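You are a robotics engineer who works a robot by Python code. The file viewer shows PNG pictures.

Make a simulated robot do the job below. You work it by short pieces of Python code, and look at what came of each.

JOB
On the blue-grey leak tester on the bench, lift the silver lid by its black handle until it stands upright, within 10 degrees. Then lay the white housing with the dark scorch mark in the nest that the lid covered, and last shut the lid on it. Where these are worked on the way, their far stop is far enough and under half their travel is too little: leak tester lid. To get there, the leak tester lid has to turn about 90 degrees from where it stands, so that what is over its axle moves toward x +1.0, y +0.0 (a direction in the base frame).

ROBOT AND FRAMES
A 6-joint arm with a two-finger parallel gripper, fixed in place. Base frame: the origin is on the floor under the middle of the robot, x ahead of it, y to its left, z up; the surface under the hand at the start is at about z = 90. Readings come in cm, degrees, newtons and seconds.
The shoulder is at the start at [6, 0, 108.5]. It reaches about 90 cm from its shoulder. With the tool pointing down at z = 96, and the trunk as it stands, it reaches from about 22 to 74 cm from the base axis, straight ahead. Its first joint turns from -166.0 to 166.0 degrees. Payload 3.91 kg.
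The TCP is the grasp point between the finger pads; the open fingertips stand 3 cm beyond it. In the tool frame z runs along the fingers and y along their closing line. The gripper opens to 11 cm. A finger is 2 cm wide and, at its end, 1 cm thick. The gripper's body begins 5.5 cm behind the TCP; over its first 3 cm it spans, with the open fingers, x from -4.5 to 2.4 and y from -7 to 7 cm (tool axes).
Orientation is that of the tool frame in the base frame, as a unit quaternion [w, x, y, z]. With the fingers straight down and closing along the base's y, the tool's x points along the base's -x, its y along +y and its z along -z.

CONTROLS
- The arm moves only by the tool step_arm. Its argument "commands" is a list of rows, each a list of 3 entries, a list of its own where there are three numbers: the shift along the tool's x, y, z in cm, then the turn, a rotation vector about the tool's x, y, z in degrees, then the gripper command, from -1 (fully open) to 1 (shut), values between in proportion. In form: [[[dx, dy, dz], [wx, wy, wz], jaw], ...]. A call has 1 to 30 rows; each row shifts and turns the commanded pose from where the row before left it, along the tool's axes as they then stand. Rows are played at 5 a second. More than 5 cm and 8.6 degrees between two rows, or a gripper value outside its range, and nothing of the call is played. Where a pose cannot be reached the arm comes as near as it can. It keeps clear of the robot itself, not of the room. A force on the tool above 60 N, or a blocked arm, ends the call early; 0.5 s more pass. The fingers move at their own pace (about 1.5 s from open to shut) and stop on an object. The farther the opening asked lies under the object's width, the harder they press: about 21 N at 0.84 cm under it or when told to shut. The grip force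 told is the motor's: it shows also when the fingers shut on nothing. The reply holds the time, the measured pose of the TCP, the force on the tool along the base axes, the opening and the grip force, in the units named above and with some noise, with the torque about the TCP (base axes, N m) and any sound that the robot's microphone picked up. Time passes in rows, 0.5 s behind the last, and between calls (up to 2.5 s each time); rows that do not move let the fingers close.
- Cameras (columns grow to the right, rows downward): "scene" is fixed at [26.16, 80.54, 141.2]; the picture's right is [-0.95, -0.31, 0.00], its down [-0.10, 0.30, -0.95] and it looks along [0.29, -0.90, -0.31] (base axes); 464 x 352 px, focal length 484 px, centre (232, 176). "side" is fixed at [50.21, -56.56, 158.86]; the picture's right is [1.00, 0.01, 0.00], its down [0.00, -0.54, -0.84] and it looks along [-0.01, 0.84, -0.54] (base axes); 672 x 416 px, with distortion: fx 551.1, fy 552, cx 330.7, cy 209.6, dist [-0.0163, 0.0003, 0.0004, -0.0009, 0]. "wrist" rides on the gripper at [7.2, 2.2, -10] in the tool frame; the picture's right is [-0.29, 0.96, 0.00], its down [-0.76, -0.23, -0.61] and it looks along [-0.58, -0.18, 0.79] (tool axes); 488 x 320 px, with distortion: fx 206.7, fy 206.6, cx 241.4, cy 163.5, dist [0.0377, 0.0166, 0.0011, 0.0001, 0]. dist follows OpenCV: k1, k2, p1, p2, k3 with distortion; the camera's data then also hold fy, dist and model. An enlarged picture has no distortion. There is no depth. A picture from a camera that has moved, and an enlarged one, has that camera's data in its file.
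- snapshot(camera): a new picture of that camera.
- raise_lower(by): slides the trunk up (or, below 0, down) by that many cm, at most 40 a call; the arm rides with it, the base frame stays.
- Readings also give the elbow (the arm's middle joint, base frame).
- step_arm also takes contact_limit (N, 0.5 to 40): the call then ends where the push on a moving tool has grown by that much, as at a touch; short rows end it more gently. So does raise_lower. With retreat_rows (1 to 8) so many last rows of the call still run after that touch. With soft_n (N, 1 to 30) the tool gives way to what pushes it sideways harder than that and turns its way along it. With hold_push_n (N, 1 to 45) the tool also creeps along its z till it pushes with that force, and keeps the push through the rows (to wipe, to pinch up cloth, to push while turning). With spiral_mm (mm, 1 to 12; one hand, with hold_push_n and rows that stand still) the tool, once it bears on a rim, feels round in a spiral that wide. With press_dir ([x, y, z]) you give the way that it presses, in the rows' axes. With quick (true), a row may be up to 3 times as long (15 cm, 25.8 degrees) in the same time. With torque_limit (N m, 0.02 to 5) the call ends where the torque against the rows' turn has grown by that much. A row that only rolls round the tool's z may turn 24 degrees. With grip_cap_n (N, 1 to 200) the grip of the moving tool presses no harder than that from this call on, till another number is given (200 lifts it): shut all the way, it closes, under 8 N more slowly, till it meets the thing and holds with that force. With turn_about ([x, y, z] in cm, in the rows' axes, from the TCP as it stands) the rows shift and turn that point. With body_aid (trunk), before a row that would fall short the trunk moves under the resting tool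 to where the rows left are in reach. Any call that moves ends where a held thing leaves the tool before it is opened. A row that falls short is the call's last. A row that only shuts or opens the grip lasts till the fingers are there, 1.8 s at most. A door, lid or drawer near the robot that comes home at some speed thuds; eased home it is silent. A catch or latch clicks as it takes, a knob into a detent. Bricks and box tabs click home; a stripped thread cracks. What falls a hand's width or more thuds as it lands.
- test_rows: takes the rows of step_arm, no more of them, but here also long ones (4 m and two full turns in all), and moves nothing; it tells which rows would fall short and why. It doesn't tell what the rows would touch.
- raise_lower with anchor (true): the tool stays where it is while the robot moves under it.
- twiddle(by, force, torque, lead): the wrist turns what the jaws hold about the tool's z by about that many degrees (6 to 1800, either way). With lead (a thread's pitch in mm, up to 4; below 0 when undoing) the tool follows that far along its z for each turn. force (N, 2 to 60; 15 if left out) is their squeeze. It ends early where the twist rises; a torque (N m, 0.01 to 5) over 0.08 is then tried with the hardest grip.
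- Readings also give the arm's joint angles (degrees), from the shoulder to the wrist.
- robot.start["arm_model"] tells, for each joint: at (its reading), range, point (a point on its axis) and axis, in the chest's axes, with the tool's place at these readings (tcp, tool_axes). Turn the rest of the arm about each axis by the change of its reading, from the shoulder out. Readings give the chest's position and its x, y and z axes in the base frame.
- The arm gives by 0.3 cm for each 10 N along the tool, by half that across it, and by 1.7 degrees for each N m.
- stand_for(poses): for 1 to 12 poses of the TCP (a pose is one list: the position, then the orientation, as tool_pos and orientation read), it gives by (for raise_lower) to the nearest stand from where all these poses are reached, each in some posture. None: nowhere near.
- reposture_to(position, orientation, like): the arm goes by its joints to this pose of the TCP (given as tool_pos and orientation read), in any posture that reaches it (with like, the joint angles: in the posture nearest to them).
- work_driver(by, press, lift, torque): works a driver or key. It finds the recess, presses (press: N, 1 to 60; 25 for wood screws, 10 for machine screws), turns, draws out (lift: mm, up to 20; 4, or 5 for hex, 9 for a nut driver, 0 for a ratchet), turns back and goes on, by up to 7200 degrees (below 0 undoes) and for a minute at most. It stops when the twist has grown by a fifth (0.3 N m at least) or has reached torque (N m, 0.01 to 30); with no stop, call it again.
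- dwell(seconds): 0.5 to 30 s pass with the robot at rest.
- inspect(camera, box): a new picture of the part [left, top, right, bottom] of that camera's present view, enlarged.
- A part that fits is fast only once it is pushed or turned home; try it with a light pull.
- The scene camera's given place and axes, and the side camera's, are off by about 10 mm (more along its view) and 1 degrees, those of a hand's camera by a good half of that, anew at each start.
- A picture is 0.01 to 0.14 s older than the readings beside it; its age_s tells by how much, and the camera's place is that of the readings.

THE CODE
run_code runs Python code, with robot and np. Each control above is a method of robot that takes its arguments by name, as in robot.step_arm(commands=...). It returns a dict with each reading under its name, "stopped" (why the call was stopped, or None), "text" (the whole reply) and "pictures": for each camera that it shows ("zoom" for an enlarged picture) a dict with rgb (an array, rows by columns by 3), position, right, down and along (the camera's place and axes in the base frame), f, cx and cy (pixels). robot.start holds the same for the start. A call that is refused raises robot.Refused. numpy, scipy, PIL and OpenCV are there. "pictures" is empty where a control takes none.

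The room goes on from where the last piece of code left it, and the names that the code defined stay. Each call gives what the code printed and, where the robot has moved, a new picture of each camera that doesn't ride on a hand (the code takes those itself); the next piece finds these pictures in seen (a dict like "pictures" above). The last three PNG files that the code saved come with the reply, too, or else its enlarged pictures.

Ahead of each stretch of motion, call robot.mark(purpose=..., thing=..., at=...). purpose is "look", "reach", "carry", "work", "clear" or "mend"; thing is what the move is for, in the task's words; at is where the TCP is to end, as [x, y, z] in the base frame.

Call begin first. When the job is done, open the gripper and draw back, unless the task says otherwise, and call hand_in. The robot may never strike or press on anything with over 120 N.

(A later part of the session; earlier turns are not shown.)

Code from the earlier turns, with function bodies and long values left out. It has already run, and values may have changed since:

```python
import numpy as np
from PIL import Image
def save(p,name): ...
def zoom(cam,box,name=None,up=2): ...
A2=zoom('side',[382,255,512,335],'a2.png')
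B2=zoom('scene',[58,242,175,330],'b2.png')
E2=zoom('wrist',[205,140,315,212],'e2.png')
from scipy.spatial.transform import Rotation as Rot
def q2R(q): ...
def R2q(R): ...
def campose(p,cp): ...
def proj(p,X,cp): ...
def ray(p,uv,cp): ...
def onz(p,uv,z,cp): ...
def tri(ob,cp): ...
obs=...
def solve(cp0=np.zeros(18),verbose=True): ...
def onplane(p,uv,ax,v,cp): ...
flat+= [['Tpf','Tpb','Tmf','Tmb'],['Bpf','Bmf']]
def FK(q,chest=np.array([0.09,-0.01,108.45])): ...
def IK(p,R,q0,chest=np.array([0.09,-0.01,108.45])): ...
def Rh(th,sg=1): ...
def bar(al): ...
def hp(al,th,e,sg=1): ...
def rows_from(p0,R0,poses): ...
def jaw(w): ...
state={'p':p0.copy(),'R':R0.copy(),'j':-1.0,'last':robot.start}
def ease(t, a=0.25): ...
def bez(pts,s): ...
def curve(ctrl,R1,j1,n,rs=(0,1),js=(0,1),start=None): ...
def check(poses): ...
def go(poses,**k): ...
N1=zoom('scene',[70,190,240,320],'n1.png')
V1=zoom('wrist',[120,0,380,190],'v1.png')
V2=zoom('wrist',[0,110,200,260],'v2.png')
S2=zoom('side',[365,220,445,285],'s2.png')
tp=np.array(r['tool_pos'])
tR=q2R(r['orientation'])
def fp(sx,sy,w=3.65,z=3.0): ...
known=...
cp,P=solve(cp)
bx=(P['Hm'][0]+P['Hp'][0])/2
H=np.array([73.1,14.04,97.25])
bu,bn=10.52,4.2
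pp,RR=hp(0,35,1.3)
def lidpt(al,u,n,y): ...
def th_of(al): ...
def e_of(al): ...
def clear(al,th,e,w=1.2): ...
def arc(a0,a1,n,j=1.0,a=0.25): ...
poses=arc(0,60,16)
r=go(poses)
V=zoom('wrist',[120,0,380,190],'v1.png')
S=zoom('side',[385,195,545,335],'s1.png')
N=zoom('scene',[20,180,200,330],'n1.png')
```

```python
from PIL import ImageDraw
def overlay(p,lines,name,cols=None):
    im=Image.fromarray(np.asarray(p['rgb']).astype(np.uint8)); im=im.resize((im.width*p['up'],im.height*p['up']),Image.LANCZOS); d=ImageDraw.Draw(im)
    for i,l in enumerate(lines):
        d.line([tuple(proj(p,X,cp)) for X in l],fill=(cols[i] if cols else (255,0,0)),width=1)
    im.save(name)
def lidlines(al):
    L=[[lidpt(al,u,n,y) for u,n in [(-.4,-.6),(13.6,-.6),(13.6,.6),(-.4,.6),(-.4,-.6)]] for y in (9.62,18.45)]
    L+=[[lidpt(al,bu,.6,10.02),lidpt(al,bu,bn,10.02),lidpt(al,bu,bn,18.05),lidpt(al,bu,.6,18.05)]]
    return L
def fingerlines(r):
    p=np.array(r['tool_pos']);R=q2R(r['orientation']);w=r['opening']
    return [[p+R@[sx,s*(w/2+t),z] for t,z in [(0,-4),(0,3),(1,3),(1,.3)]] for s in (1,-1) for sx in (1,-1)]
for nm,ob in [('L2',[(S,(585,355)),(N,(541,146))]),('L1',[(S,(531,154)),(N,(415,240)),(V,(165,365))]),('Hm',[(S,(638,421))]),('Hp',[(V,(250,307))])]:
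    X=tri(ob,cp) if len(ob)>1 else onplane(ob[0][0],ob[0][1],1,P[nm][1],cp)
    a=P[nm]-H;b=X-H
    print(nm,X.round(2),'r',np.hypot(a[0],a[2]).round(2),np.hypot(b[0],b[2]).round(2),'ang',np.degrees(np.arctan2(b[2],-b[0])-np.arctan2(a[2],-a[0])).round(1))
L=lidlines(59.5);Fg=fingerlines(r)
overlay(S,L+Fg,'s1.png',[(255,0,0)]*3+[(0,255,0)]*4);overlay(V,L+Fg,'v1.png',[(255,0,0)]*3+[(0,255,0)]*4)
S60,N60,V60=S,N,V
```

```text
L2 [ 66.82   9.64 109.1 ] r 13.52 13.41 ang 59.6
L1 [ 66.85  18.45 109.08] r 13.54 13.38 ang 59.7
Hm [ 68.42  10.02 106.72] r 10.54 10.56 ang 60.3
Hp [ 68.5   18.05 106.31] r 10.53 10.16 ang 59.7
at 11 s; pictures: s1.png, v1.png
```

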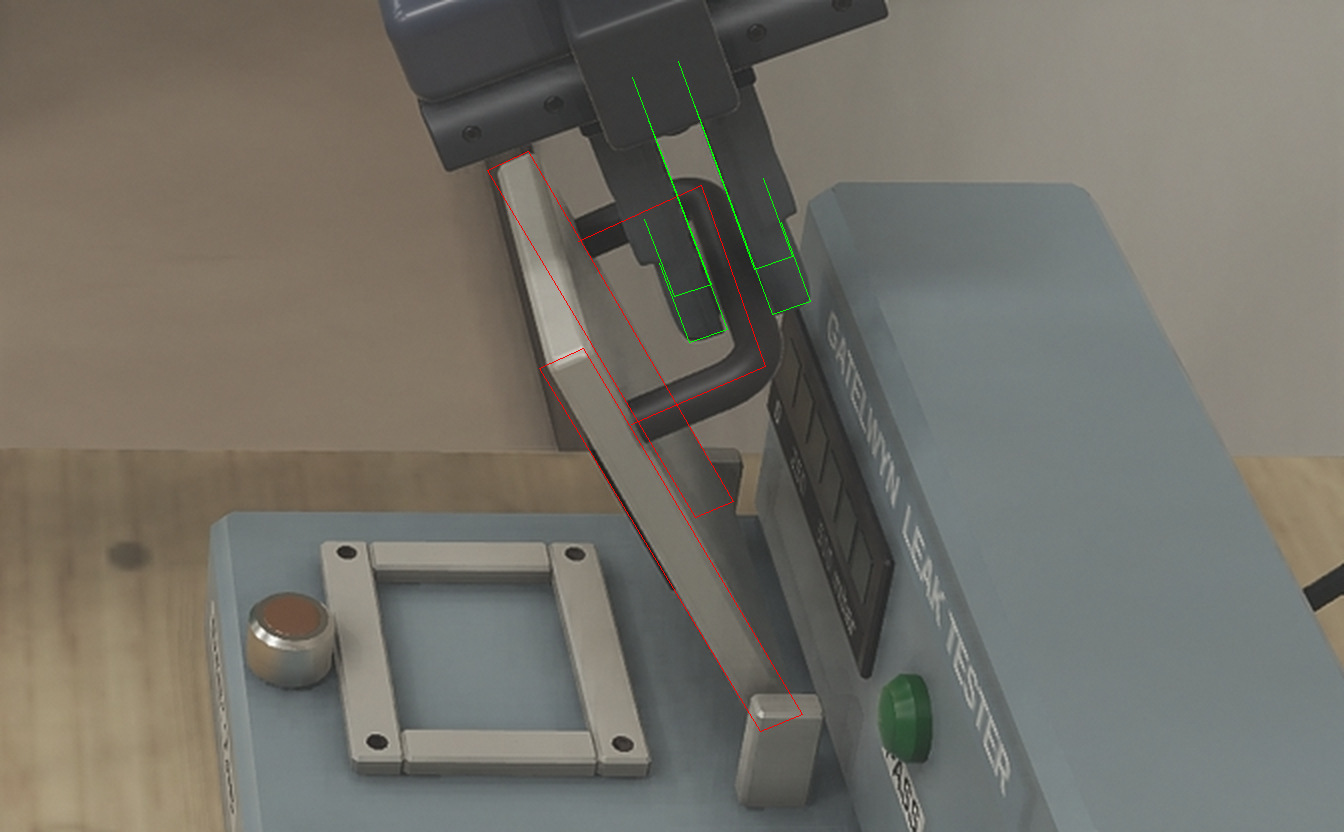

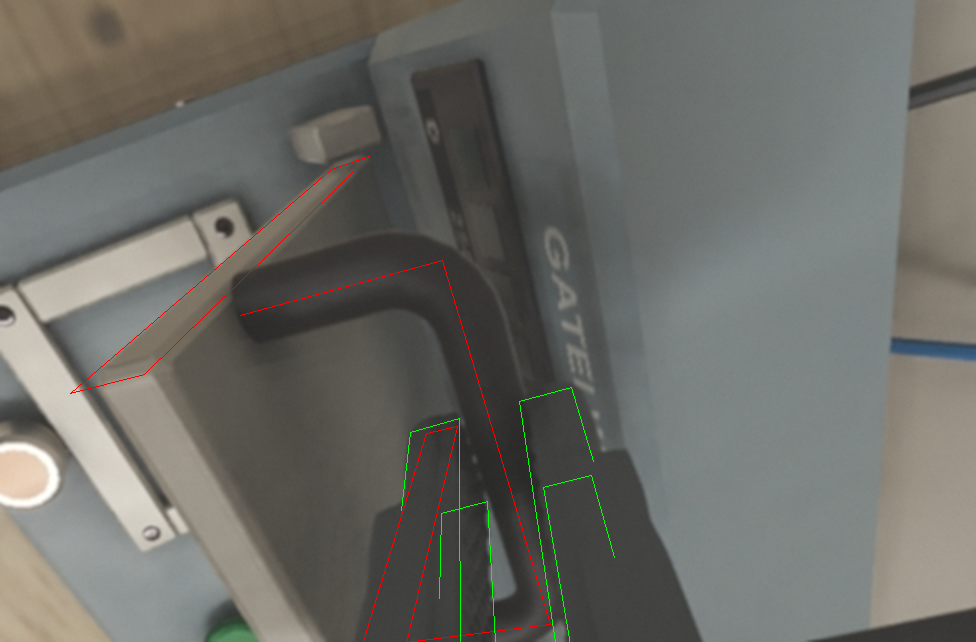

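```python
poses=arc(60,86.5,12)
check(poses)
r=go(poses,contact_limit=12)
V=zoom('wrist',[120,0,380,190],'v1.png'); V['cam']='wrist'
S=zoom('side',[425,195,565,335],'s1.png'); S['cam']='side'
N=zoom('scene',[10,180,170,320],'n1.png'); N['cam']='scene'
```

```text
n 12 max shift 0.6 max turn 0.88 every row is in reach
clock: 13.8
tool_pos: [75.58, 13.98, 110.24]
orientation: [0.098, 0.696, 0.705, 0.095]
wrist_force: [-11.9, -1.6, -4.8]
torque: [-0.06, 0.38, 0.21]
opening: 1.18
grip_force: 20.7
joint angles: [-12.3, 65.6, 0.0, 12.9, -3.4, 86.2, 101.4]
elbow: [37.11, 6.74, 126.2]
joints allow a turn about the tool's z of: [70.0, -270.0]
trunk travel left (down, up): [-52.5, 6.5]
chest position: [0.08, 0.03, 108.47]
chest axes: [[1.0, 0.0001, -0.0005], [-0.0001, 1.0, -0.0008], [0.0005, 0.0008, 1.0]]
cmd [ 75.93  14.04 110.41] err [-0.35 -0.06 -0.17] [-0.35  0.94  0.69]
at 14 s; pictures: scene, side, v1.png, s1.png, n1.png
```

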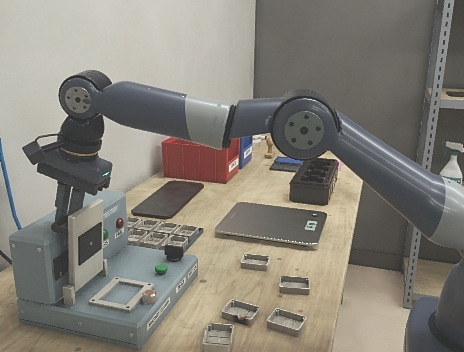

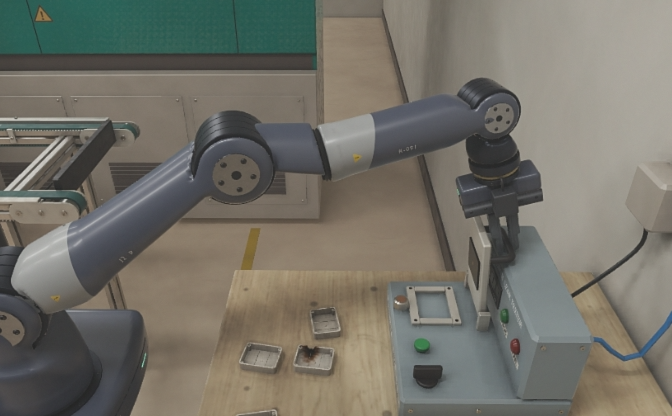

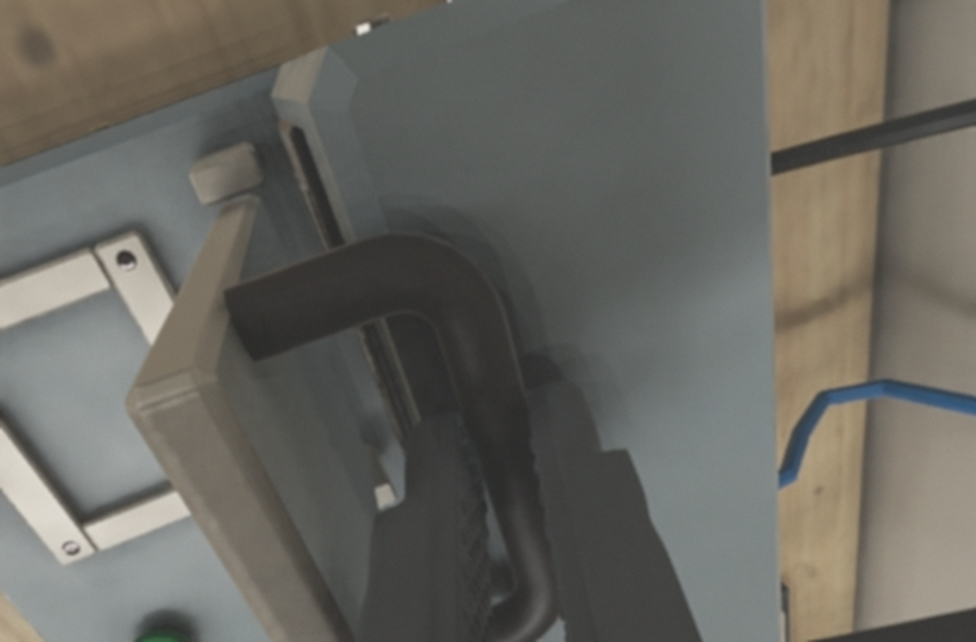

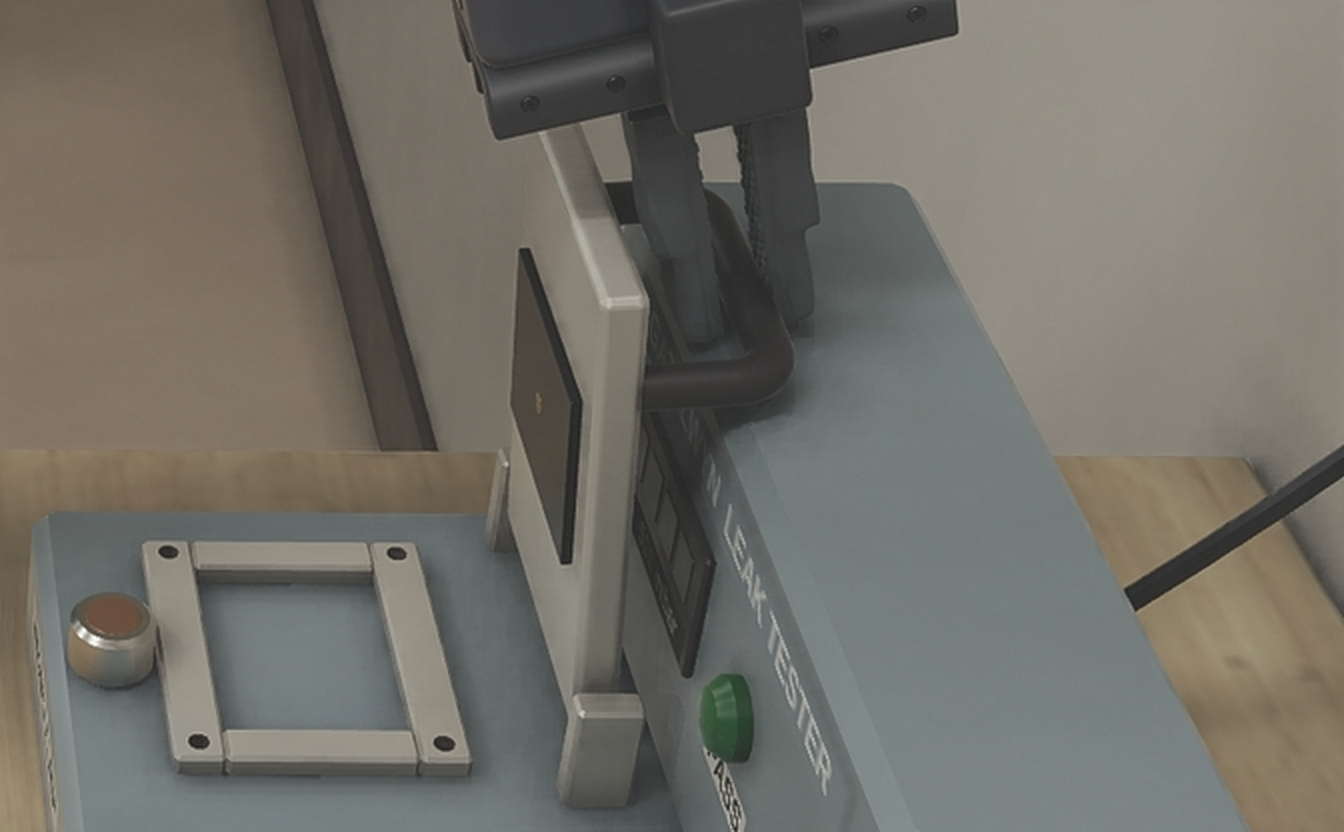

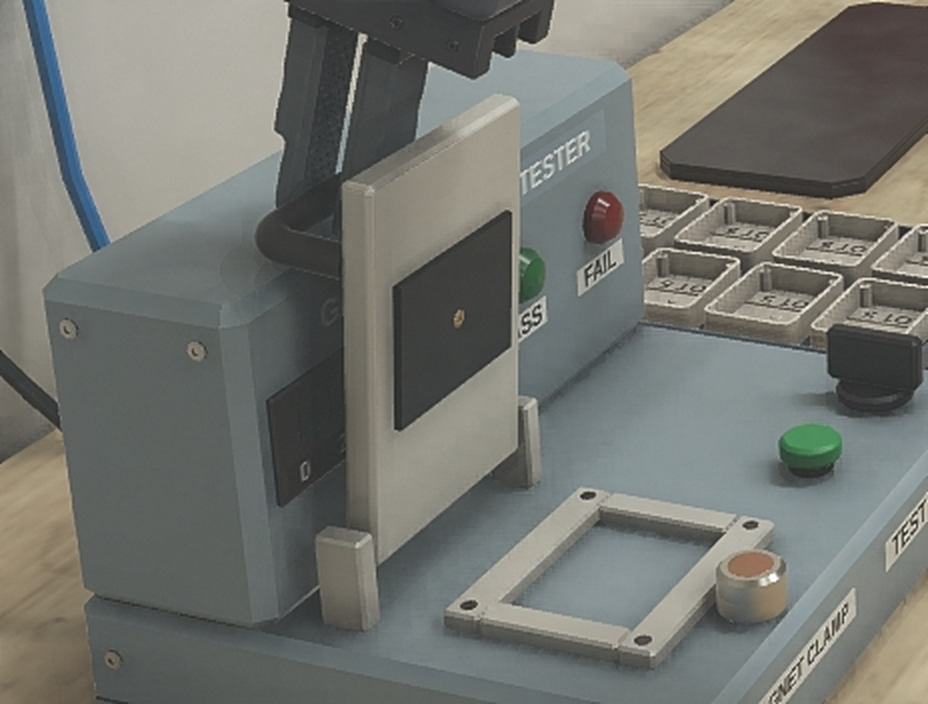

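```python
for nm,ob in [('L2',[(S,(643,301)),(N,(497,96))]),('L1',[(N,(346,185)),(V,(205,372))]),('Hm',[(S,(645,388))])]:
    X=tri(ob,cp) if len(ob)>1 else onplane(ob[0][0],ob[0][1],1,P[nm][1],cp)
    a=P[nm]-H;b=X-H
    print(nm,X.round(2),'r',np.hypot(a[0],a[2]).round(2),np.hypot(b[0],b[2]).round(2),'ang',np.degrees(np.arctan2(b[2],-b[0])-np.arctan2(a[2],-a[0])).round(1))
S86,N86,V86=S,N,V
Z=zoom('side',[470,215,540,275],'z.png'); Z['cam']='side'
L=lidlines(85);Fg=fingerlines(r)
Tw=[[[75.17,y,104],[75.17,y,106.31],[75.77,y,106.93],[79,y,106.93]] for y in (13,15)]
overlay(Z,L+Fg+Tw,'z2.png',[(255,0,0)]*3+[(0,255,0)]*4+[(255,255,0)]*2)
Z2=zoom('wrist',[180,60,320,160],'z3.png'); Z2['cam']='wrist'
p=np.array(r['tool_pos']);R=q2R(r['orientation'])
for al in (84,85,86): print(al,(R.T@(bar(al)-p)).round(2))
for s in (-1,1):
    for t in (0,1): print((p+R@[0,s*(.59+t),3]).round(2))
```

```text
L2 [ 72.31   9.62 110.72] r 13.52 13.49 ang 84.2
L1 [ 72.4   18.52 110.67] r 13.54 13.44 ang 84.5
Hm [ 72.9   10.02 107.78] r 10.54 10.53 ang 85.6
84 [0.07 0.01 2.17]
85 [0.06 0.18 2.28]
86 [0.06 0.34 2.38]
[ 75.82  13.96 107.19]
[ 74.86  13.95 106.92]
[ 76.96  13.98 107.51]
[ 77.92  13.99 107.78]
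at 14 s; pictures: z.png, z2.png, z3.png
```

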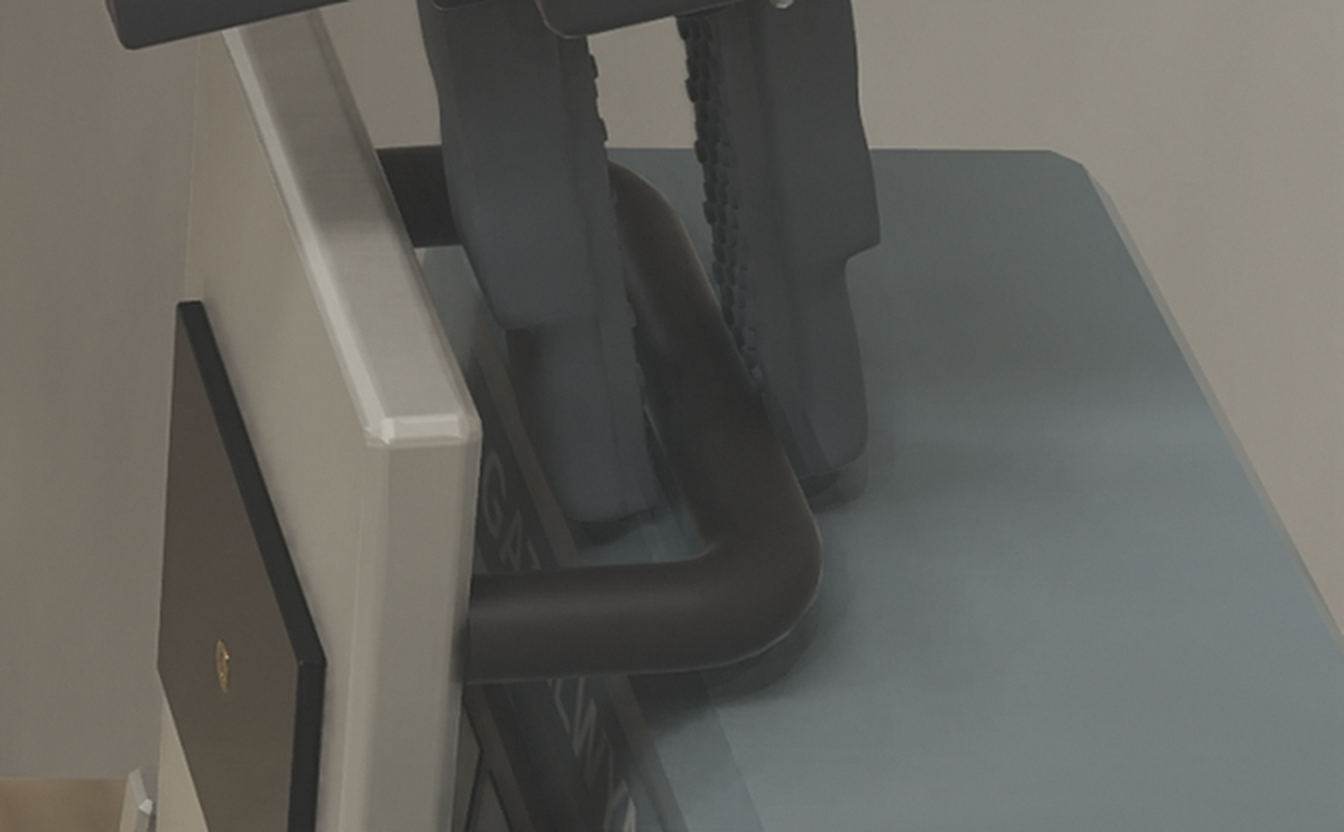

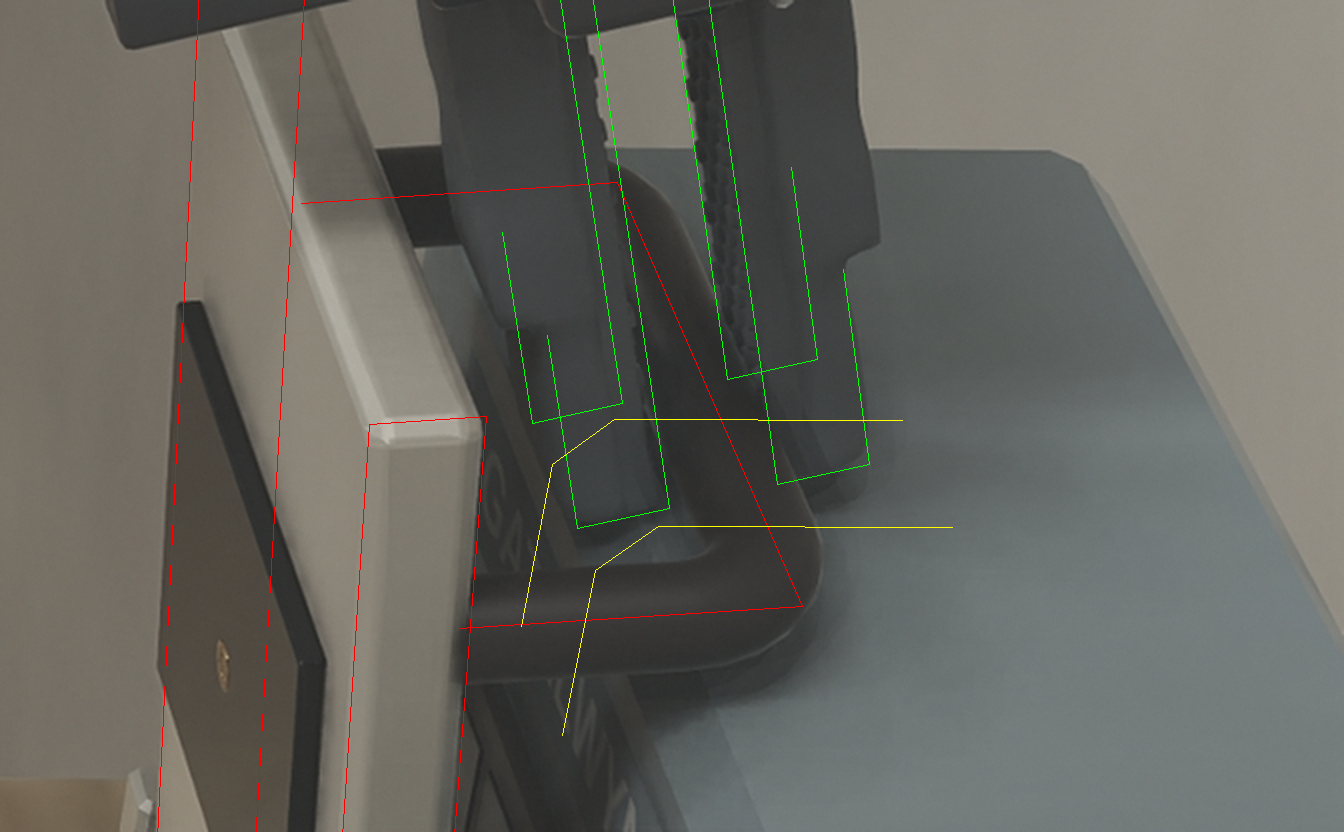

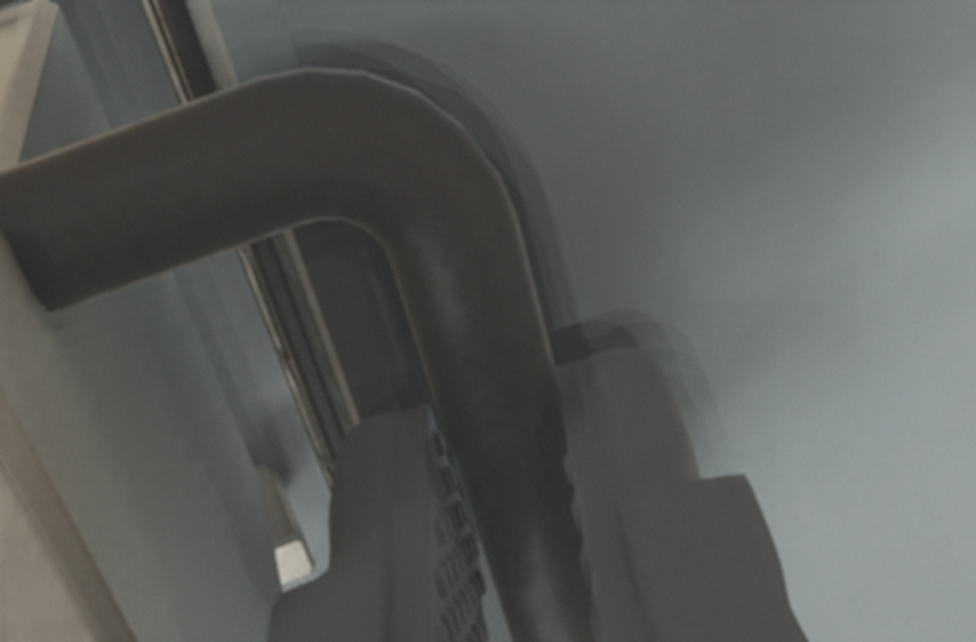

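```python
pp=state['p']-state['R'][:,2]*0.1
robot.mark(purpose='clear',thing='black handle of the leak tester lid',at=[float(v) for v in pp])
r=go([(pp,state['R'],jaw(2.3)),(pp,state['R'],jaw(2.3)),(pp,state['R'],jaw(2.3))])
Z=zoom('side',[470,215,540,275],'z.png'); Z['cam']='side'
Z2=zoom('wrist',[180,60,320,160],'z3.png'); Z2['cam']='wrist'
NS=zoom('side',[390,275,470,335],'ns.png'); NS['cam']='side'
```

```text
clock: 15.6
tool_pos: [75.94, 13.94, 110.43]
orientation: [0.102, 0.701, 0.699, 0.102]
wrist_force: [-0.3, 0.6, -0.6]
mean force: [-0.15, -0.34, -0.13]
torque: [0.02, 0.02, -0.01]
opening: 2.28
grip_force: 0.0
joint angles: [-12.3, 65.3, 0.0, 13.1, -3.5, 85.3, 102.1]
elbow: [36.83, 6.77, 126.3]
joints allow a turn about the tool's z of: [70.0, -270.0]
trunk travel left (down, up): [-52.5, 6.5]
chest position: [0.18, 0.05, 108.44]
chest axes: [[1.0, 0.0, -0.0014], [0.0, 1.0, -0.0008], [0.0014, 0.0008, 1.0]]
cmd [ 75.9   14.04 110.51] err [ 0.04 -0.1  -0.08] [ 0.02  0.04 -0.16]
at 16 s; pictures: scene, side, z.png, z3.png, ns.png
```

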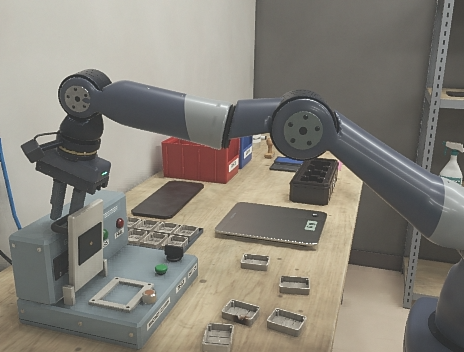

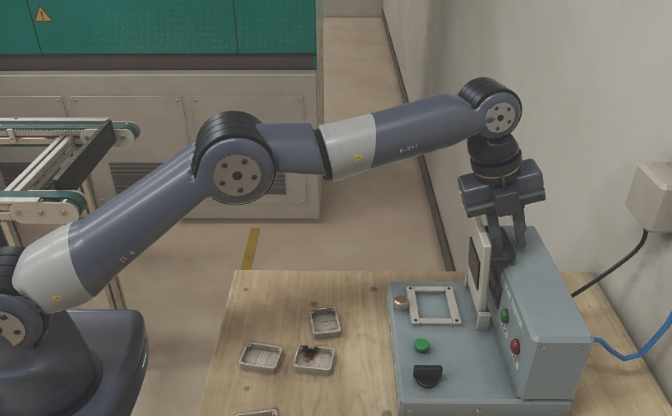

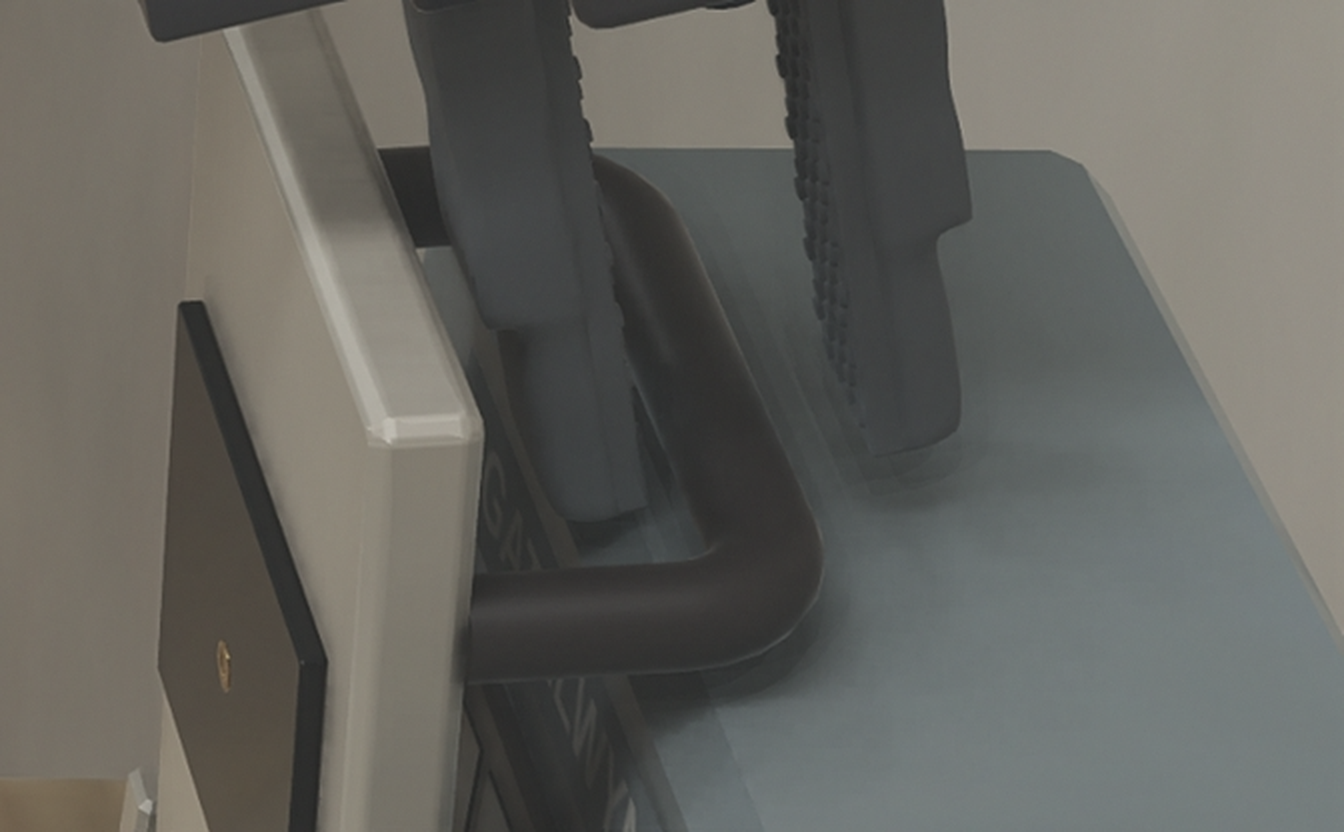

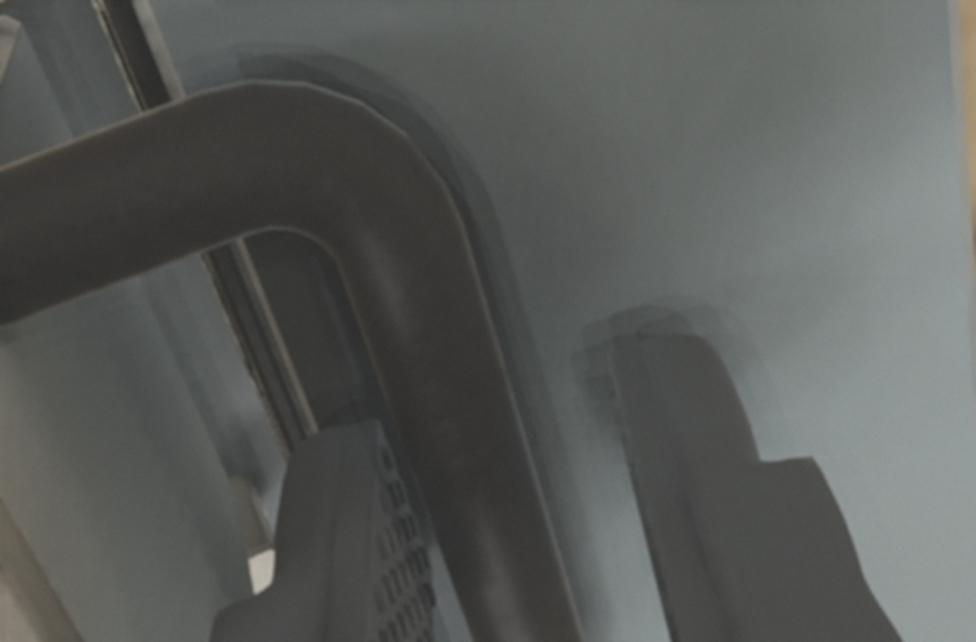

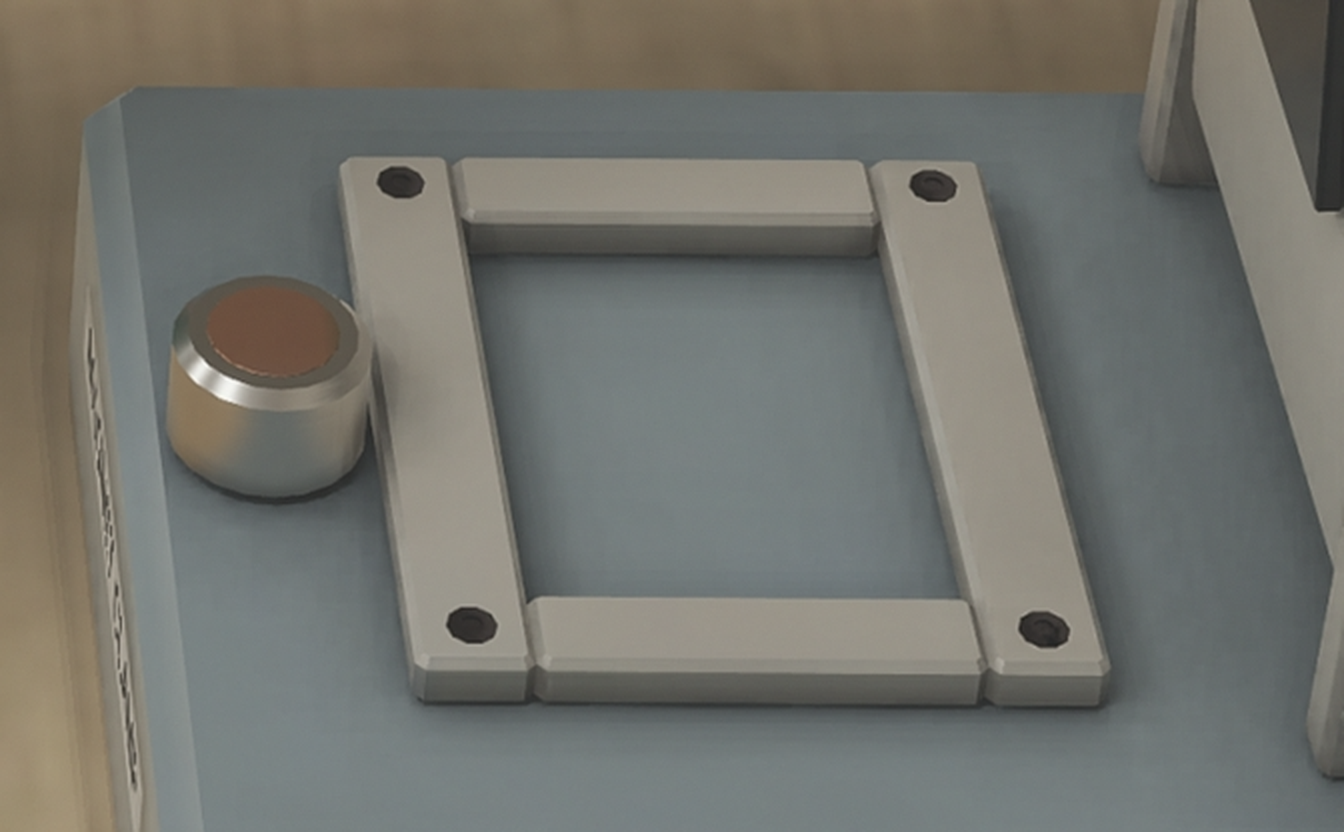

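```python
NN=zoom('scene',[80,268,160,328],'nn.png'); NN['cam']='scene'
HS=zoom('side',[280,335,350,382],'hs.png'); HS['cam']='side'
HN=zoom('scene',[210,285,288,343],'hn.png'); HN['cam']='scene'
obs['n_pm']=[(NS,(400,182)),(N86,(643,640)),(V60,(5,316))]
obs['n_pp']=[(NS,(933,186)),(N86,(468,605)),(V60,(224,227)),(V86,(126,260))]
obs['n_mm']=[(NS,(471,625)),(N86,(751,525)),(V60,(152,533)),(V86,(71,548))]
obs['n_mp']=[(NS,(1044,629)),(N86,(587,496))]
obs['mag']=[(NS,(272,331)),(N86,(752,564))]
flat.append(['n_pm','n_pp','n_mm','n_mp'])
cp,P=solve(cp,verbose=False); print(cp.round(2).reshape(3,6))
for n in P:
    if n[:2] in('n_','ma','s_','k1','L1','L2','Pm','Hm','Hp','Tp'): print(n,P[n].round(2),[ (proj(p,P[n],cp)-uv).round(0).tolist() for p,uv in obs[n]])
zt=P['n_pm'][2]-0.03
for uv in [(470,222),(876,225),(526,598),(972,600),(343,158),(978,162),(412,668),(1110,672)]: print(uv,onz(NS,uv,zt-0.05,cp).round(2))
print(onplane(NS,(700,704),1,9.3,cp),onplane(NS,(700,660),1,9.4,cp))
```

```text
[[ 0.56  0.2   1.7   0.54 -0.75  0.03]
 [ 0.63  0.18  0.67  0.72  0.75 -0.59]
 [-0.9   0.02  0.7  -0.11  0.04  0.13]]
L1 [59.54 18.4  97.81] [[-4.0, -1.0], [1.0, 2.0], [-0.0, 3.0], [1.0, -0.0]]
L2 [59.59  9.75 97.82] [[-1.0, 0.0], [1.0, 1.0], [0.0, 3.0]]
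Pm [73.09  8.91 98.28] [[1.0, -1.0], [1.0, 0.0], [-0.0, 0.0]]
Hm [62.57 10.02 97.85] [[3.0, -0.0], [-1.0, -1.0], [-1.0, -3.0], [-1.0, -1.0]]
Hp [62.56 18.05 97.85] [[3.0, -0.0], [-1.0, -1.0], [-1.0, -2.0], [-2.0, 0.0]]
s_pm [44.22  8.34 91.23] [[-0.0, -0.0], [0.0, 0.0], [0.0, -0.0]]
s_pp [49.31  7.66 91.24] [[1.0, 1.0], [0.0, -0.0], [-0.0, 0.0]]
s_mm [43.74  4.7  91.22] [[-0.0, -0.0], [0.0, 0.0], [-0.0, -0.0]]
s_mp [48.77  3.96 91.24] [[-1.0, -0.0], [-0.0, -1.0], [0.0, -0.0], [1.0, -1.0]]
k1 [45.82 20.08 89.98] [[-1.0, 0.0], [0.0, 1.0]]
Tpf [ 75.67  20.43 106.9 ] [[-1.0, 1.0], [-1.0, -0.0]]
Tpb [ 82.34  20.44 106.89] [[-1.0, 1.0], [-1.0, -1.0]]
Tpf2 [ 75.12  20.46 106.27] [[2.0, -2.0], [2.0, 1.0]]
n_pm [62.74 17.95 95.6 ] [[2.0, 3.0], [-0.0, -0.0], [-1.0, -0.0]]
n_pp [69.33 18.01 95.6 ] [[0.0, -1.0], [-0.0, 1.0], [-1.0, -1.0], [1.0, 3.0]]
n_mm [62.72 10.19 95.6 ] [[-0.0, -1.0], [-0.0, 1.0], [-1.0, -1.0], [1.0, 4.0]]
n_mp [69.35 10.19 95.59] [[1.0, -1.0], [0.0, -0.0]]
mag [60.7  14.05 96.63] [[-1.0, 1.0], [-0.0, -0.0]]
(470, 222) [63.52 17.34 95.52]
(876, 225) [68.53 17.33 95.52]
(526, 598) [63.43 10.7  95.52]
(972, 600) [68.6  10.71 95.52]
(343, 158) [62.07 18.55 95.52]
(978, 162) [69.99 18.54 95.52]
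(412, 668) [61.98  9.53 95.52]
(1110, 672) [69.99  9.55 95.52]
[65.28107604  9.3        95.21423732] [65.24129071  9.4        95.80558904]
at 16 s; pictures: nn.png, hs.png, hn.png
```

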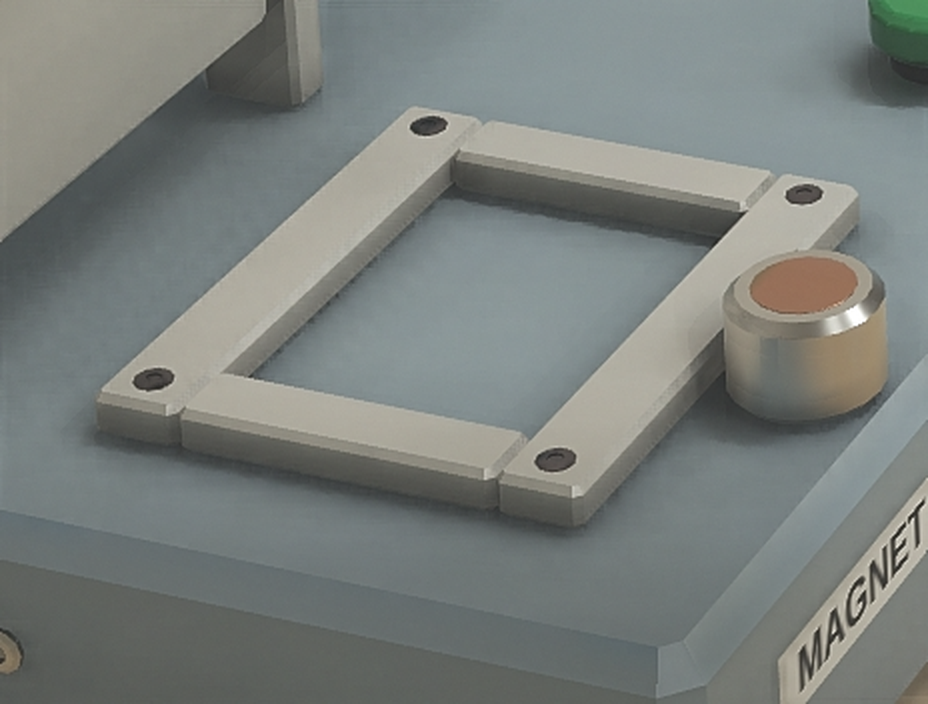

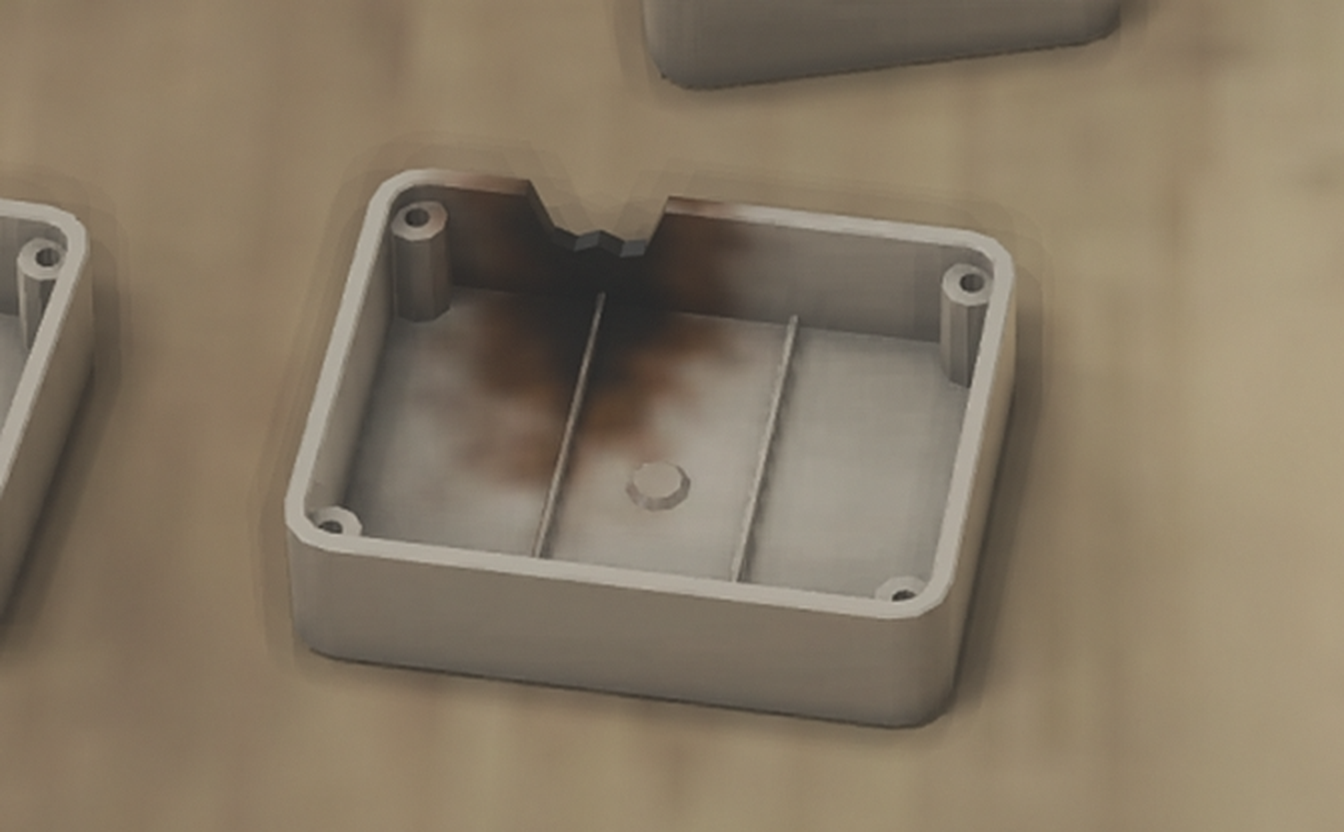

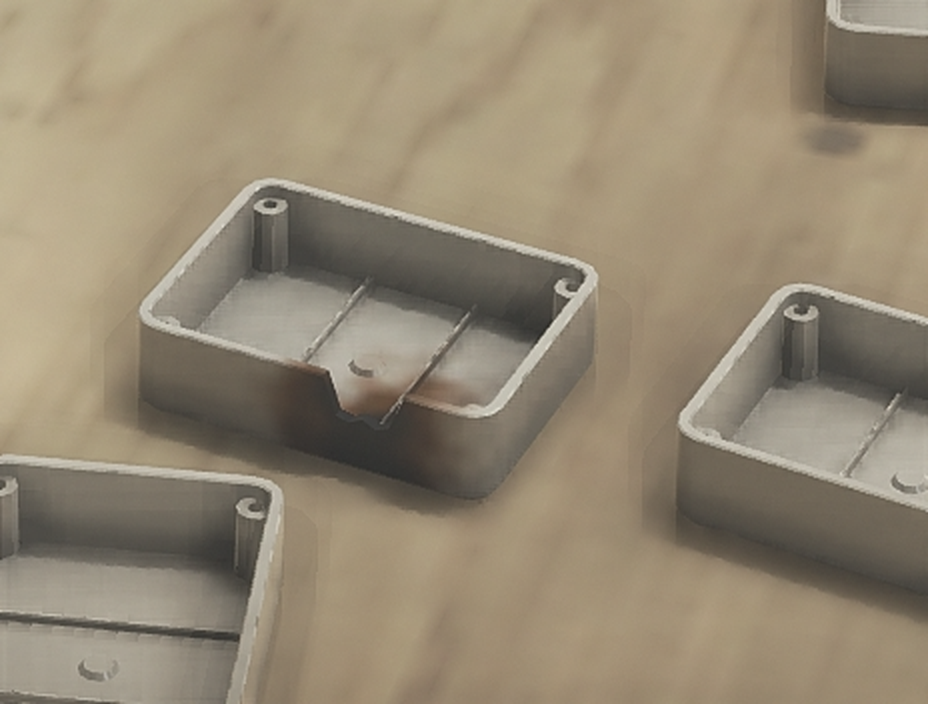

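```python
hc=np.mean([P[n] for n in('s_pm','s_pp','s_mm','s_mp')],axis=0)
dv=(P['s_pp']-P['s_pm']+P['s_mp']-P['s_mm']); dw=(P['s_pp']-P['s_mp']+P['s_pm']-P['s_mm'])
hyaw=(np.degrees(np.arctan2(dv[1],dv[0]))*5+ (np.degrees(np.arctan2(dw[1],dw[0]))-90)*3.7)/8.7
print(hc,hyaw)
def Rz(a): return Rot.from_euler('z',a,degrees=True).as_matrix()
def boxlines(c,yaw,z0,z1,a=3.0,b=2.3):
    cs=[np.array([c[0],c[1],0])+Rz(yaw)@[sx*a,sy*b,0] for sx,sy in[(1,1),(1,-1),(-1,-1),(-1,1),(1,1)]]
    return [[q+[0,0,z] for q in cs] for z in(z0,z1)]
overlay(HS,boxlines(hc,hyaw,89.98,91.48),'hs.png'); overlay(HN,boxlines(hc,hyaw,89.98,91.48),'hn.png')
def handpts(p,R,w):
    prof=[(0,3),(1.0,3),(1.05,0.3),(1.65,0.2),(1.65,-2),(1.3,-4),(1.6,-5.4)]
    pts=[]
    for s in (1,-1):
      for x in (-1,1):
        for a,b in zip(prof[:-1],prof[1:]):
            for t in np.linspace(0,1,8): pts.append([x,s*(w/2+a[0]+(b[0]-a[0])*t),a[1]+(b[1]-a[1])*t])
    pts+=[[x,y,z] for y in np.linspace(-6,6,13) for x in(-2.5,2.4) for z in (-5.4,-8,-10)]
    pts+=[[-4.7,y,z] for y in(-2,0,2) for z in np.linspace(-6.1,-9.6,5)]
    pts+=[[3.9*np.cos(a),3.9*np.sin(a),z] for a in np.linspace(0,6.28,16) for z in(-10.5,-12,-14,-16)]
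    pts+=[[x,y,z] for x in(6,9.3) for y in(.5,4) for z in(-9.8,-13)]
    return p+np.array(pts)@R.T
def sdbox(d): return np.where((d>0).any(1),np.linalg.norm(np.maximum(d,0),axis=1),d.max(1))
def clr(p,R,w,al):
    pts=handpts(p,R,w); a=np.radians(al)
    u=(pts-H)@[-np.cos(a),0,np.sin(a)]; n=(pts-H)@[np.sin(a),0,np.cos(a)]; y=pts[:,1]-14.04
    lid=min(sdbox(np.c_[np.abs(u-6.6)-7,np.abs(n-.1)-.5,np.abs(y)-4.45]).min(),sdbox(np.c_[np.abs(u-7.05)-2.7,np.abs(n+.55)-.15,np.abs(y)-3.4]).min())
    tw=sdbox(np.c_[75.15-pts[:,0],pts[:,2]-106.92,np.abs(pts[:,1]-8)-13]).min()
    b=(np.hypot(u-bu,n-bn)-.6).min()
    return round(lid,2),round(tw,2),round(b,2)
def report(poses,al,q0=None):
    q=np.array(q0 if q0 is not None else state['last']['joint angles'],float)
    for p,R,j in poses:
        q,er=IK(p,R,q); w=(1-j)*5.5
        print(p.round(1),'w%.1f'%w,q.round(0),round(er,2),[float(v) for v in clr(p,R,w,al)])
Rg=Rz(hyaw)@Rh(0)
pg=np.array([hc[0],hc[1],93.75])
ppre=pg+[0,0,3.2]
n=24
base=curve([[75.2,14.04,119.5],[69,13.5,122],[hc[0],hc[1],118],ppre+[0,0,8],ppre],Rg,jaw(7.0),n,js=(.3,.7))
poses=[]
for i,(p,R,j) in enumerate(base):
    t=(i+1)/n
    th=np.interp(t,[0,.1,.22,.35,.5,.85,1],[16.5,17.2,19.5,19,13,0,0]); yw=hyaw*float(ease(np.clip((t-.3)/.55,0,1)))
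    poses.append((p,Rz(yw)@Rh(th),j))
report(poses,85); check(poses)
```

```text
[46.50961919  6.16557706 91.23196387] -7.981826278329662
[ 75.9  14.  110.7] w2.3 [-12.  66.   0.  12.  -4.  86. 102.] 0.0 [0.39, 0.44, 0.32]
[ 75.8  14.  111.4] w2.3 [-13.  65.  -0.  12.  -4.  86. 102.] 0.0 [0.51, 1.07, 0.18]
[ 75.6  14.  112.5] w2.3 [-13.  64.  -0.  12.  -4.  86. 102.] 0.0 [0.75, 2.14, 0.89]
[ 75.1  14.  113.9] w2.3 [-13.  62.  -0.  14.  -4.  86. 102.] 0.0 [1.3, 3.64, 2.35]
[ 74.1  13.8 115.6] w2.3 [-13.  58.  -0.  19.  -4.  84. 102.] 0.0 [1.29, 5.51, 4.28]
[ 72.2  13.4 117. ] w2.3 [-13.  53.  -0.  26.  -4.  82. 103.] 0.0 [2.75, 7.53, 6.21]
[ 69.8  12.9 117.9] w2.3 [-13.  47.  -0.  34.  -4.  80. 103.] 0.0 [4.32, 9.13, 7.86]
[ 67.3  12.2 118.2] w2.7 [-13.  42.  -0.  43.  -4.  77. 103.] 0.0 [5.41, 10.32, 9.35]
[ 64.8  11.6 118.1] w3.2 [-13.  38.   0.  50.  -4.  75. 103.] 0.0 [6.24, 11.48, 10.81]
[ 62.3  10.9 117.6] w3.7 [-12.  34.   0.  56.  -4.  74. 104.] 0.0 [7.42, 12.69, 12.3]
[ 59.8  10.2 116.9] w4.2 [-12.  31.   0.  61.  -4.  73. 104.] 0.0 [8.88, 13.97, 13.81]
[ 57.5   9.5 115.9] w4.7 [-12.  28.   0.  67.  -3.  72. 105.] 0.0 [10.5, 15.31, 15.35]
[ 55.3   8.9 114.7] w5.1 [-12.  26.   0.  72.  -3.  71. 106.] 0.0 [12.22, 16.68, 16.9]
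[ 53.2   8.2 113.2] w5.6 [-11.  24.   0.  77.  -3.  69. 106.] 0.0 [14.01, 18.06, 18.44]
[ 51.3   7.7 111.4] w6.1 [-11.  23.   0.  82.  -2.  67. 107.] 0.0 [15.54, 19.43, 19.95]
[ 49.7   7.2 109.4] w6.6 [-10.  22.   0.  86.  -2.  65. 107.] 0.0 [16.94, 20.64, 21.12]
[ 48.4   6.8 107.2] w7.0 [-10.  22.   0.  90.  -2.  62. 107.] 0.0 [17.6, 21.55, 22.17]
[ 47.4   6.5 104.7] w7.0 [-10.  24.   0.  93.  -1.  60. 107.] 0.0 [18.26, 22.13, 22.57]
[ 46.9   6.3 102.4] w7.0 [ -9.  26.   0.  95.  -1.  57. 107.] 0.0 [18.76, 22.25, 22.84]
[ 46.6   6.2 100.5] w7.0 [ -9.  28.  -0.  96.  -0.  56. 107.] 0.0 [18.82, 22.32, 22.97]
[46.5  6.2 98.9] w7.0 [ -9.  30.   0.  96.  -0.  54. 107.] 0.0 [18.89, 22.34, 22.98]
[46.5  6.2 97.8] w7.0 [ -9.  31.   0.  97.  -0.  52. 107.] 0.0 [19.01, 22.36, 22.98]
[46.5  6.2 97.2] w7.0 [ -9.  32.   0.  97.  -0.  51. 107.] 0.0 [19.0, 22.37, 23.0]
[46.5  6.2 97. ] w7.0 [ -9.  32.   0.  97.  -0.  51. 107.] 0.0 [19.0, 22.37, 23.01]
n 24 max shift 2.63 max turn 1.85 every row is in reach
at 16 s; pictures: scene, side, hs.png, hn.png
```

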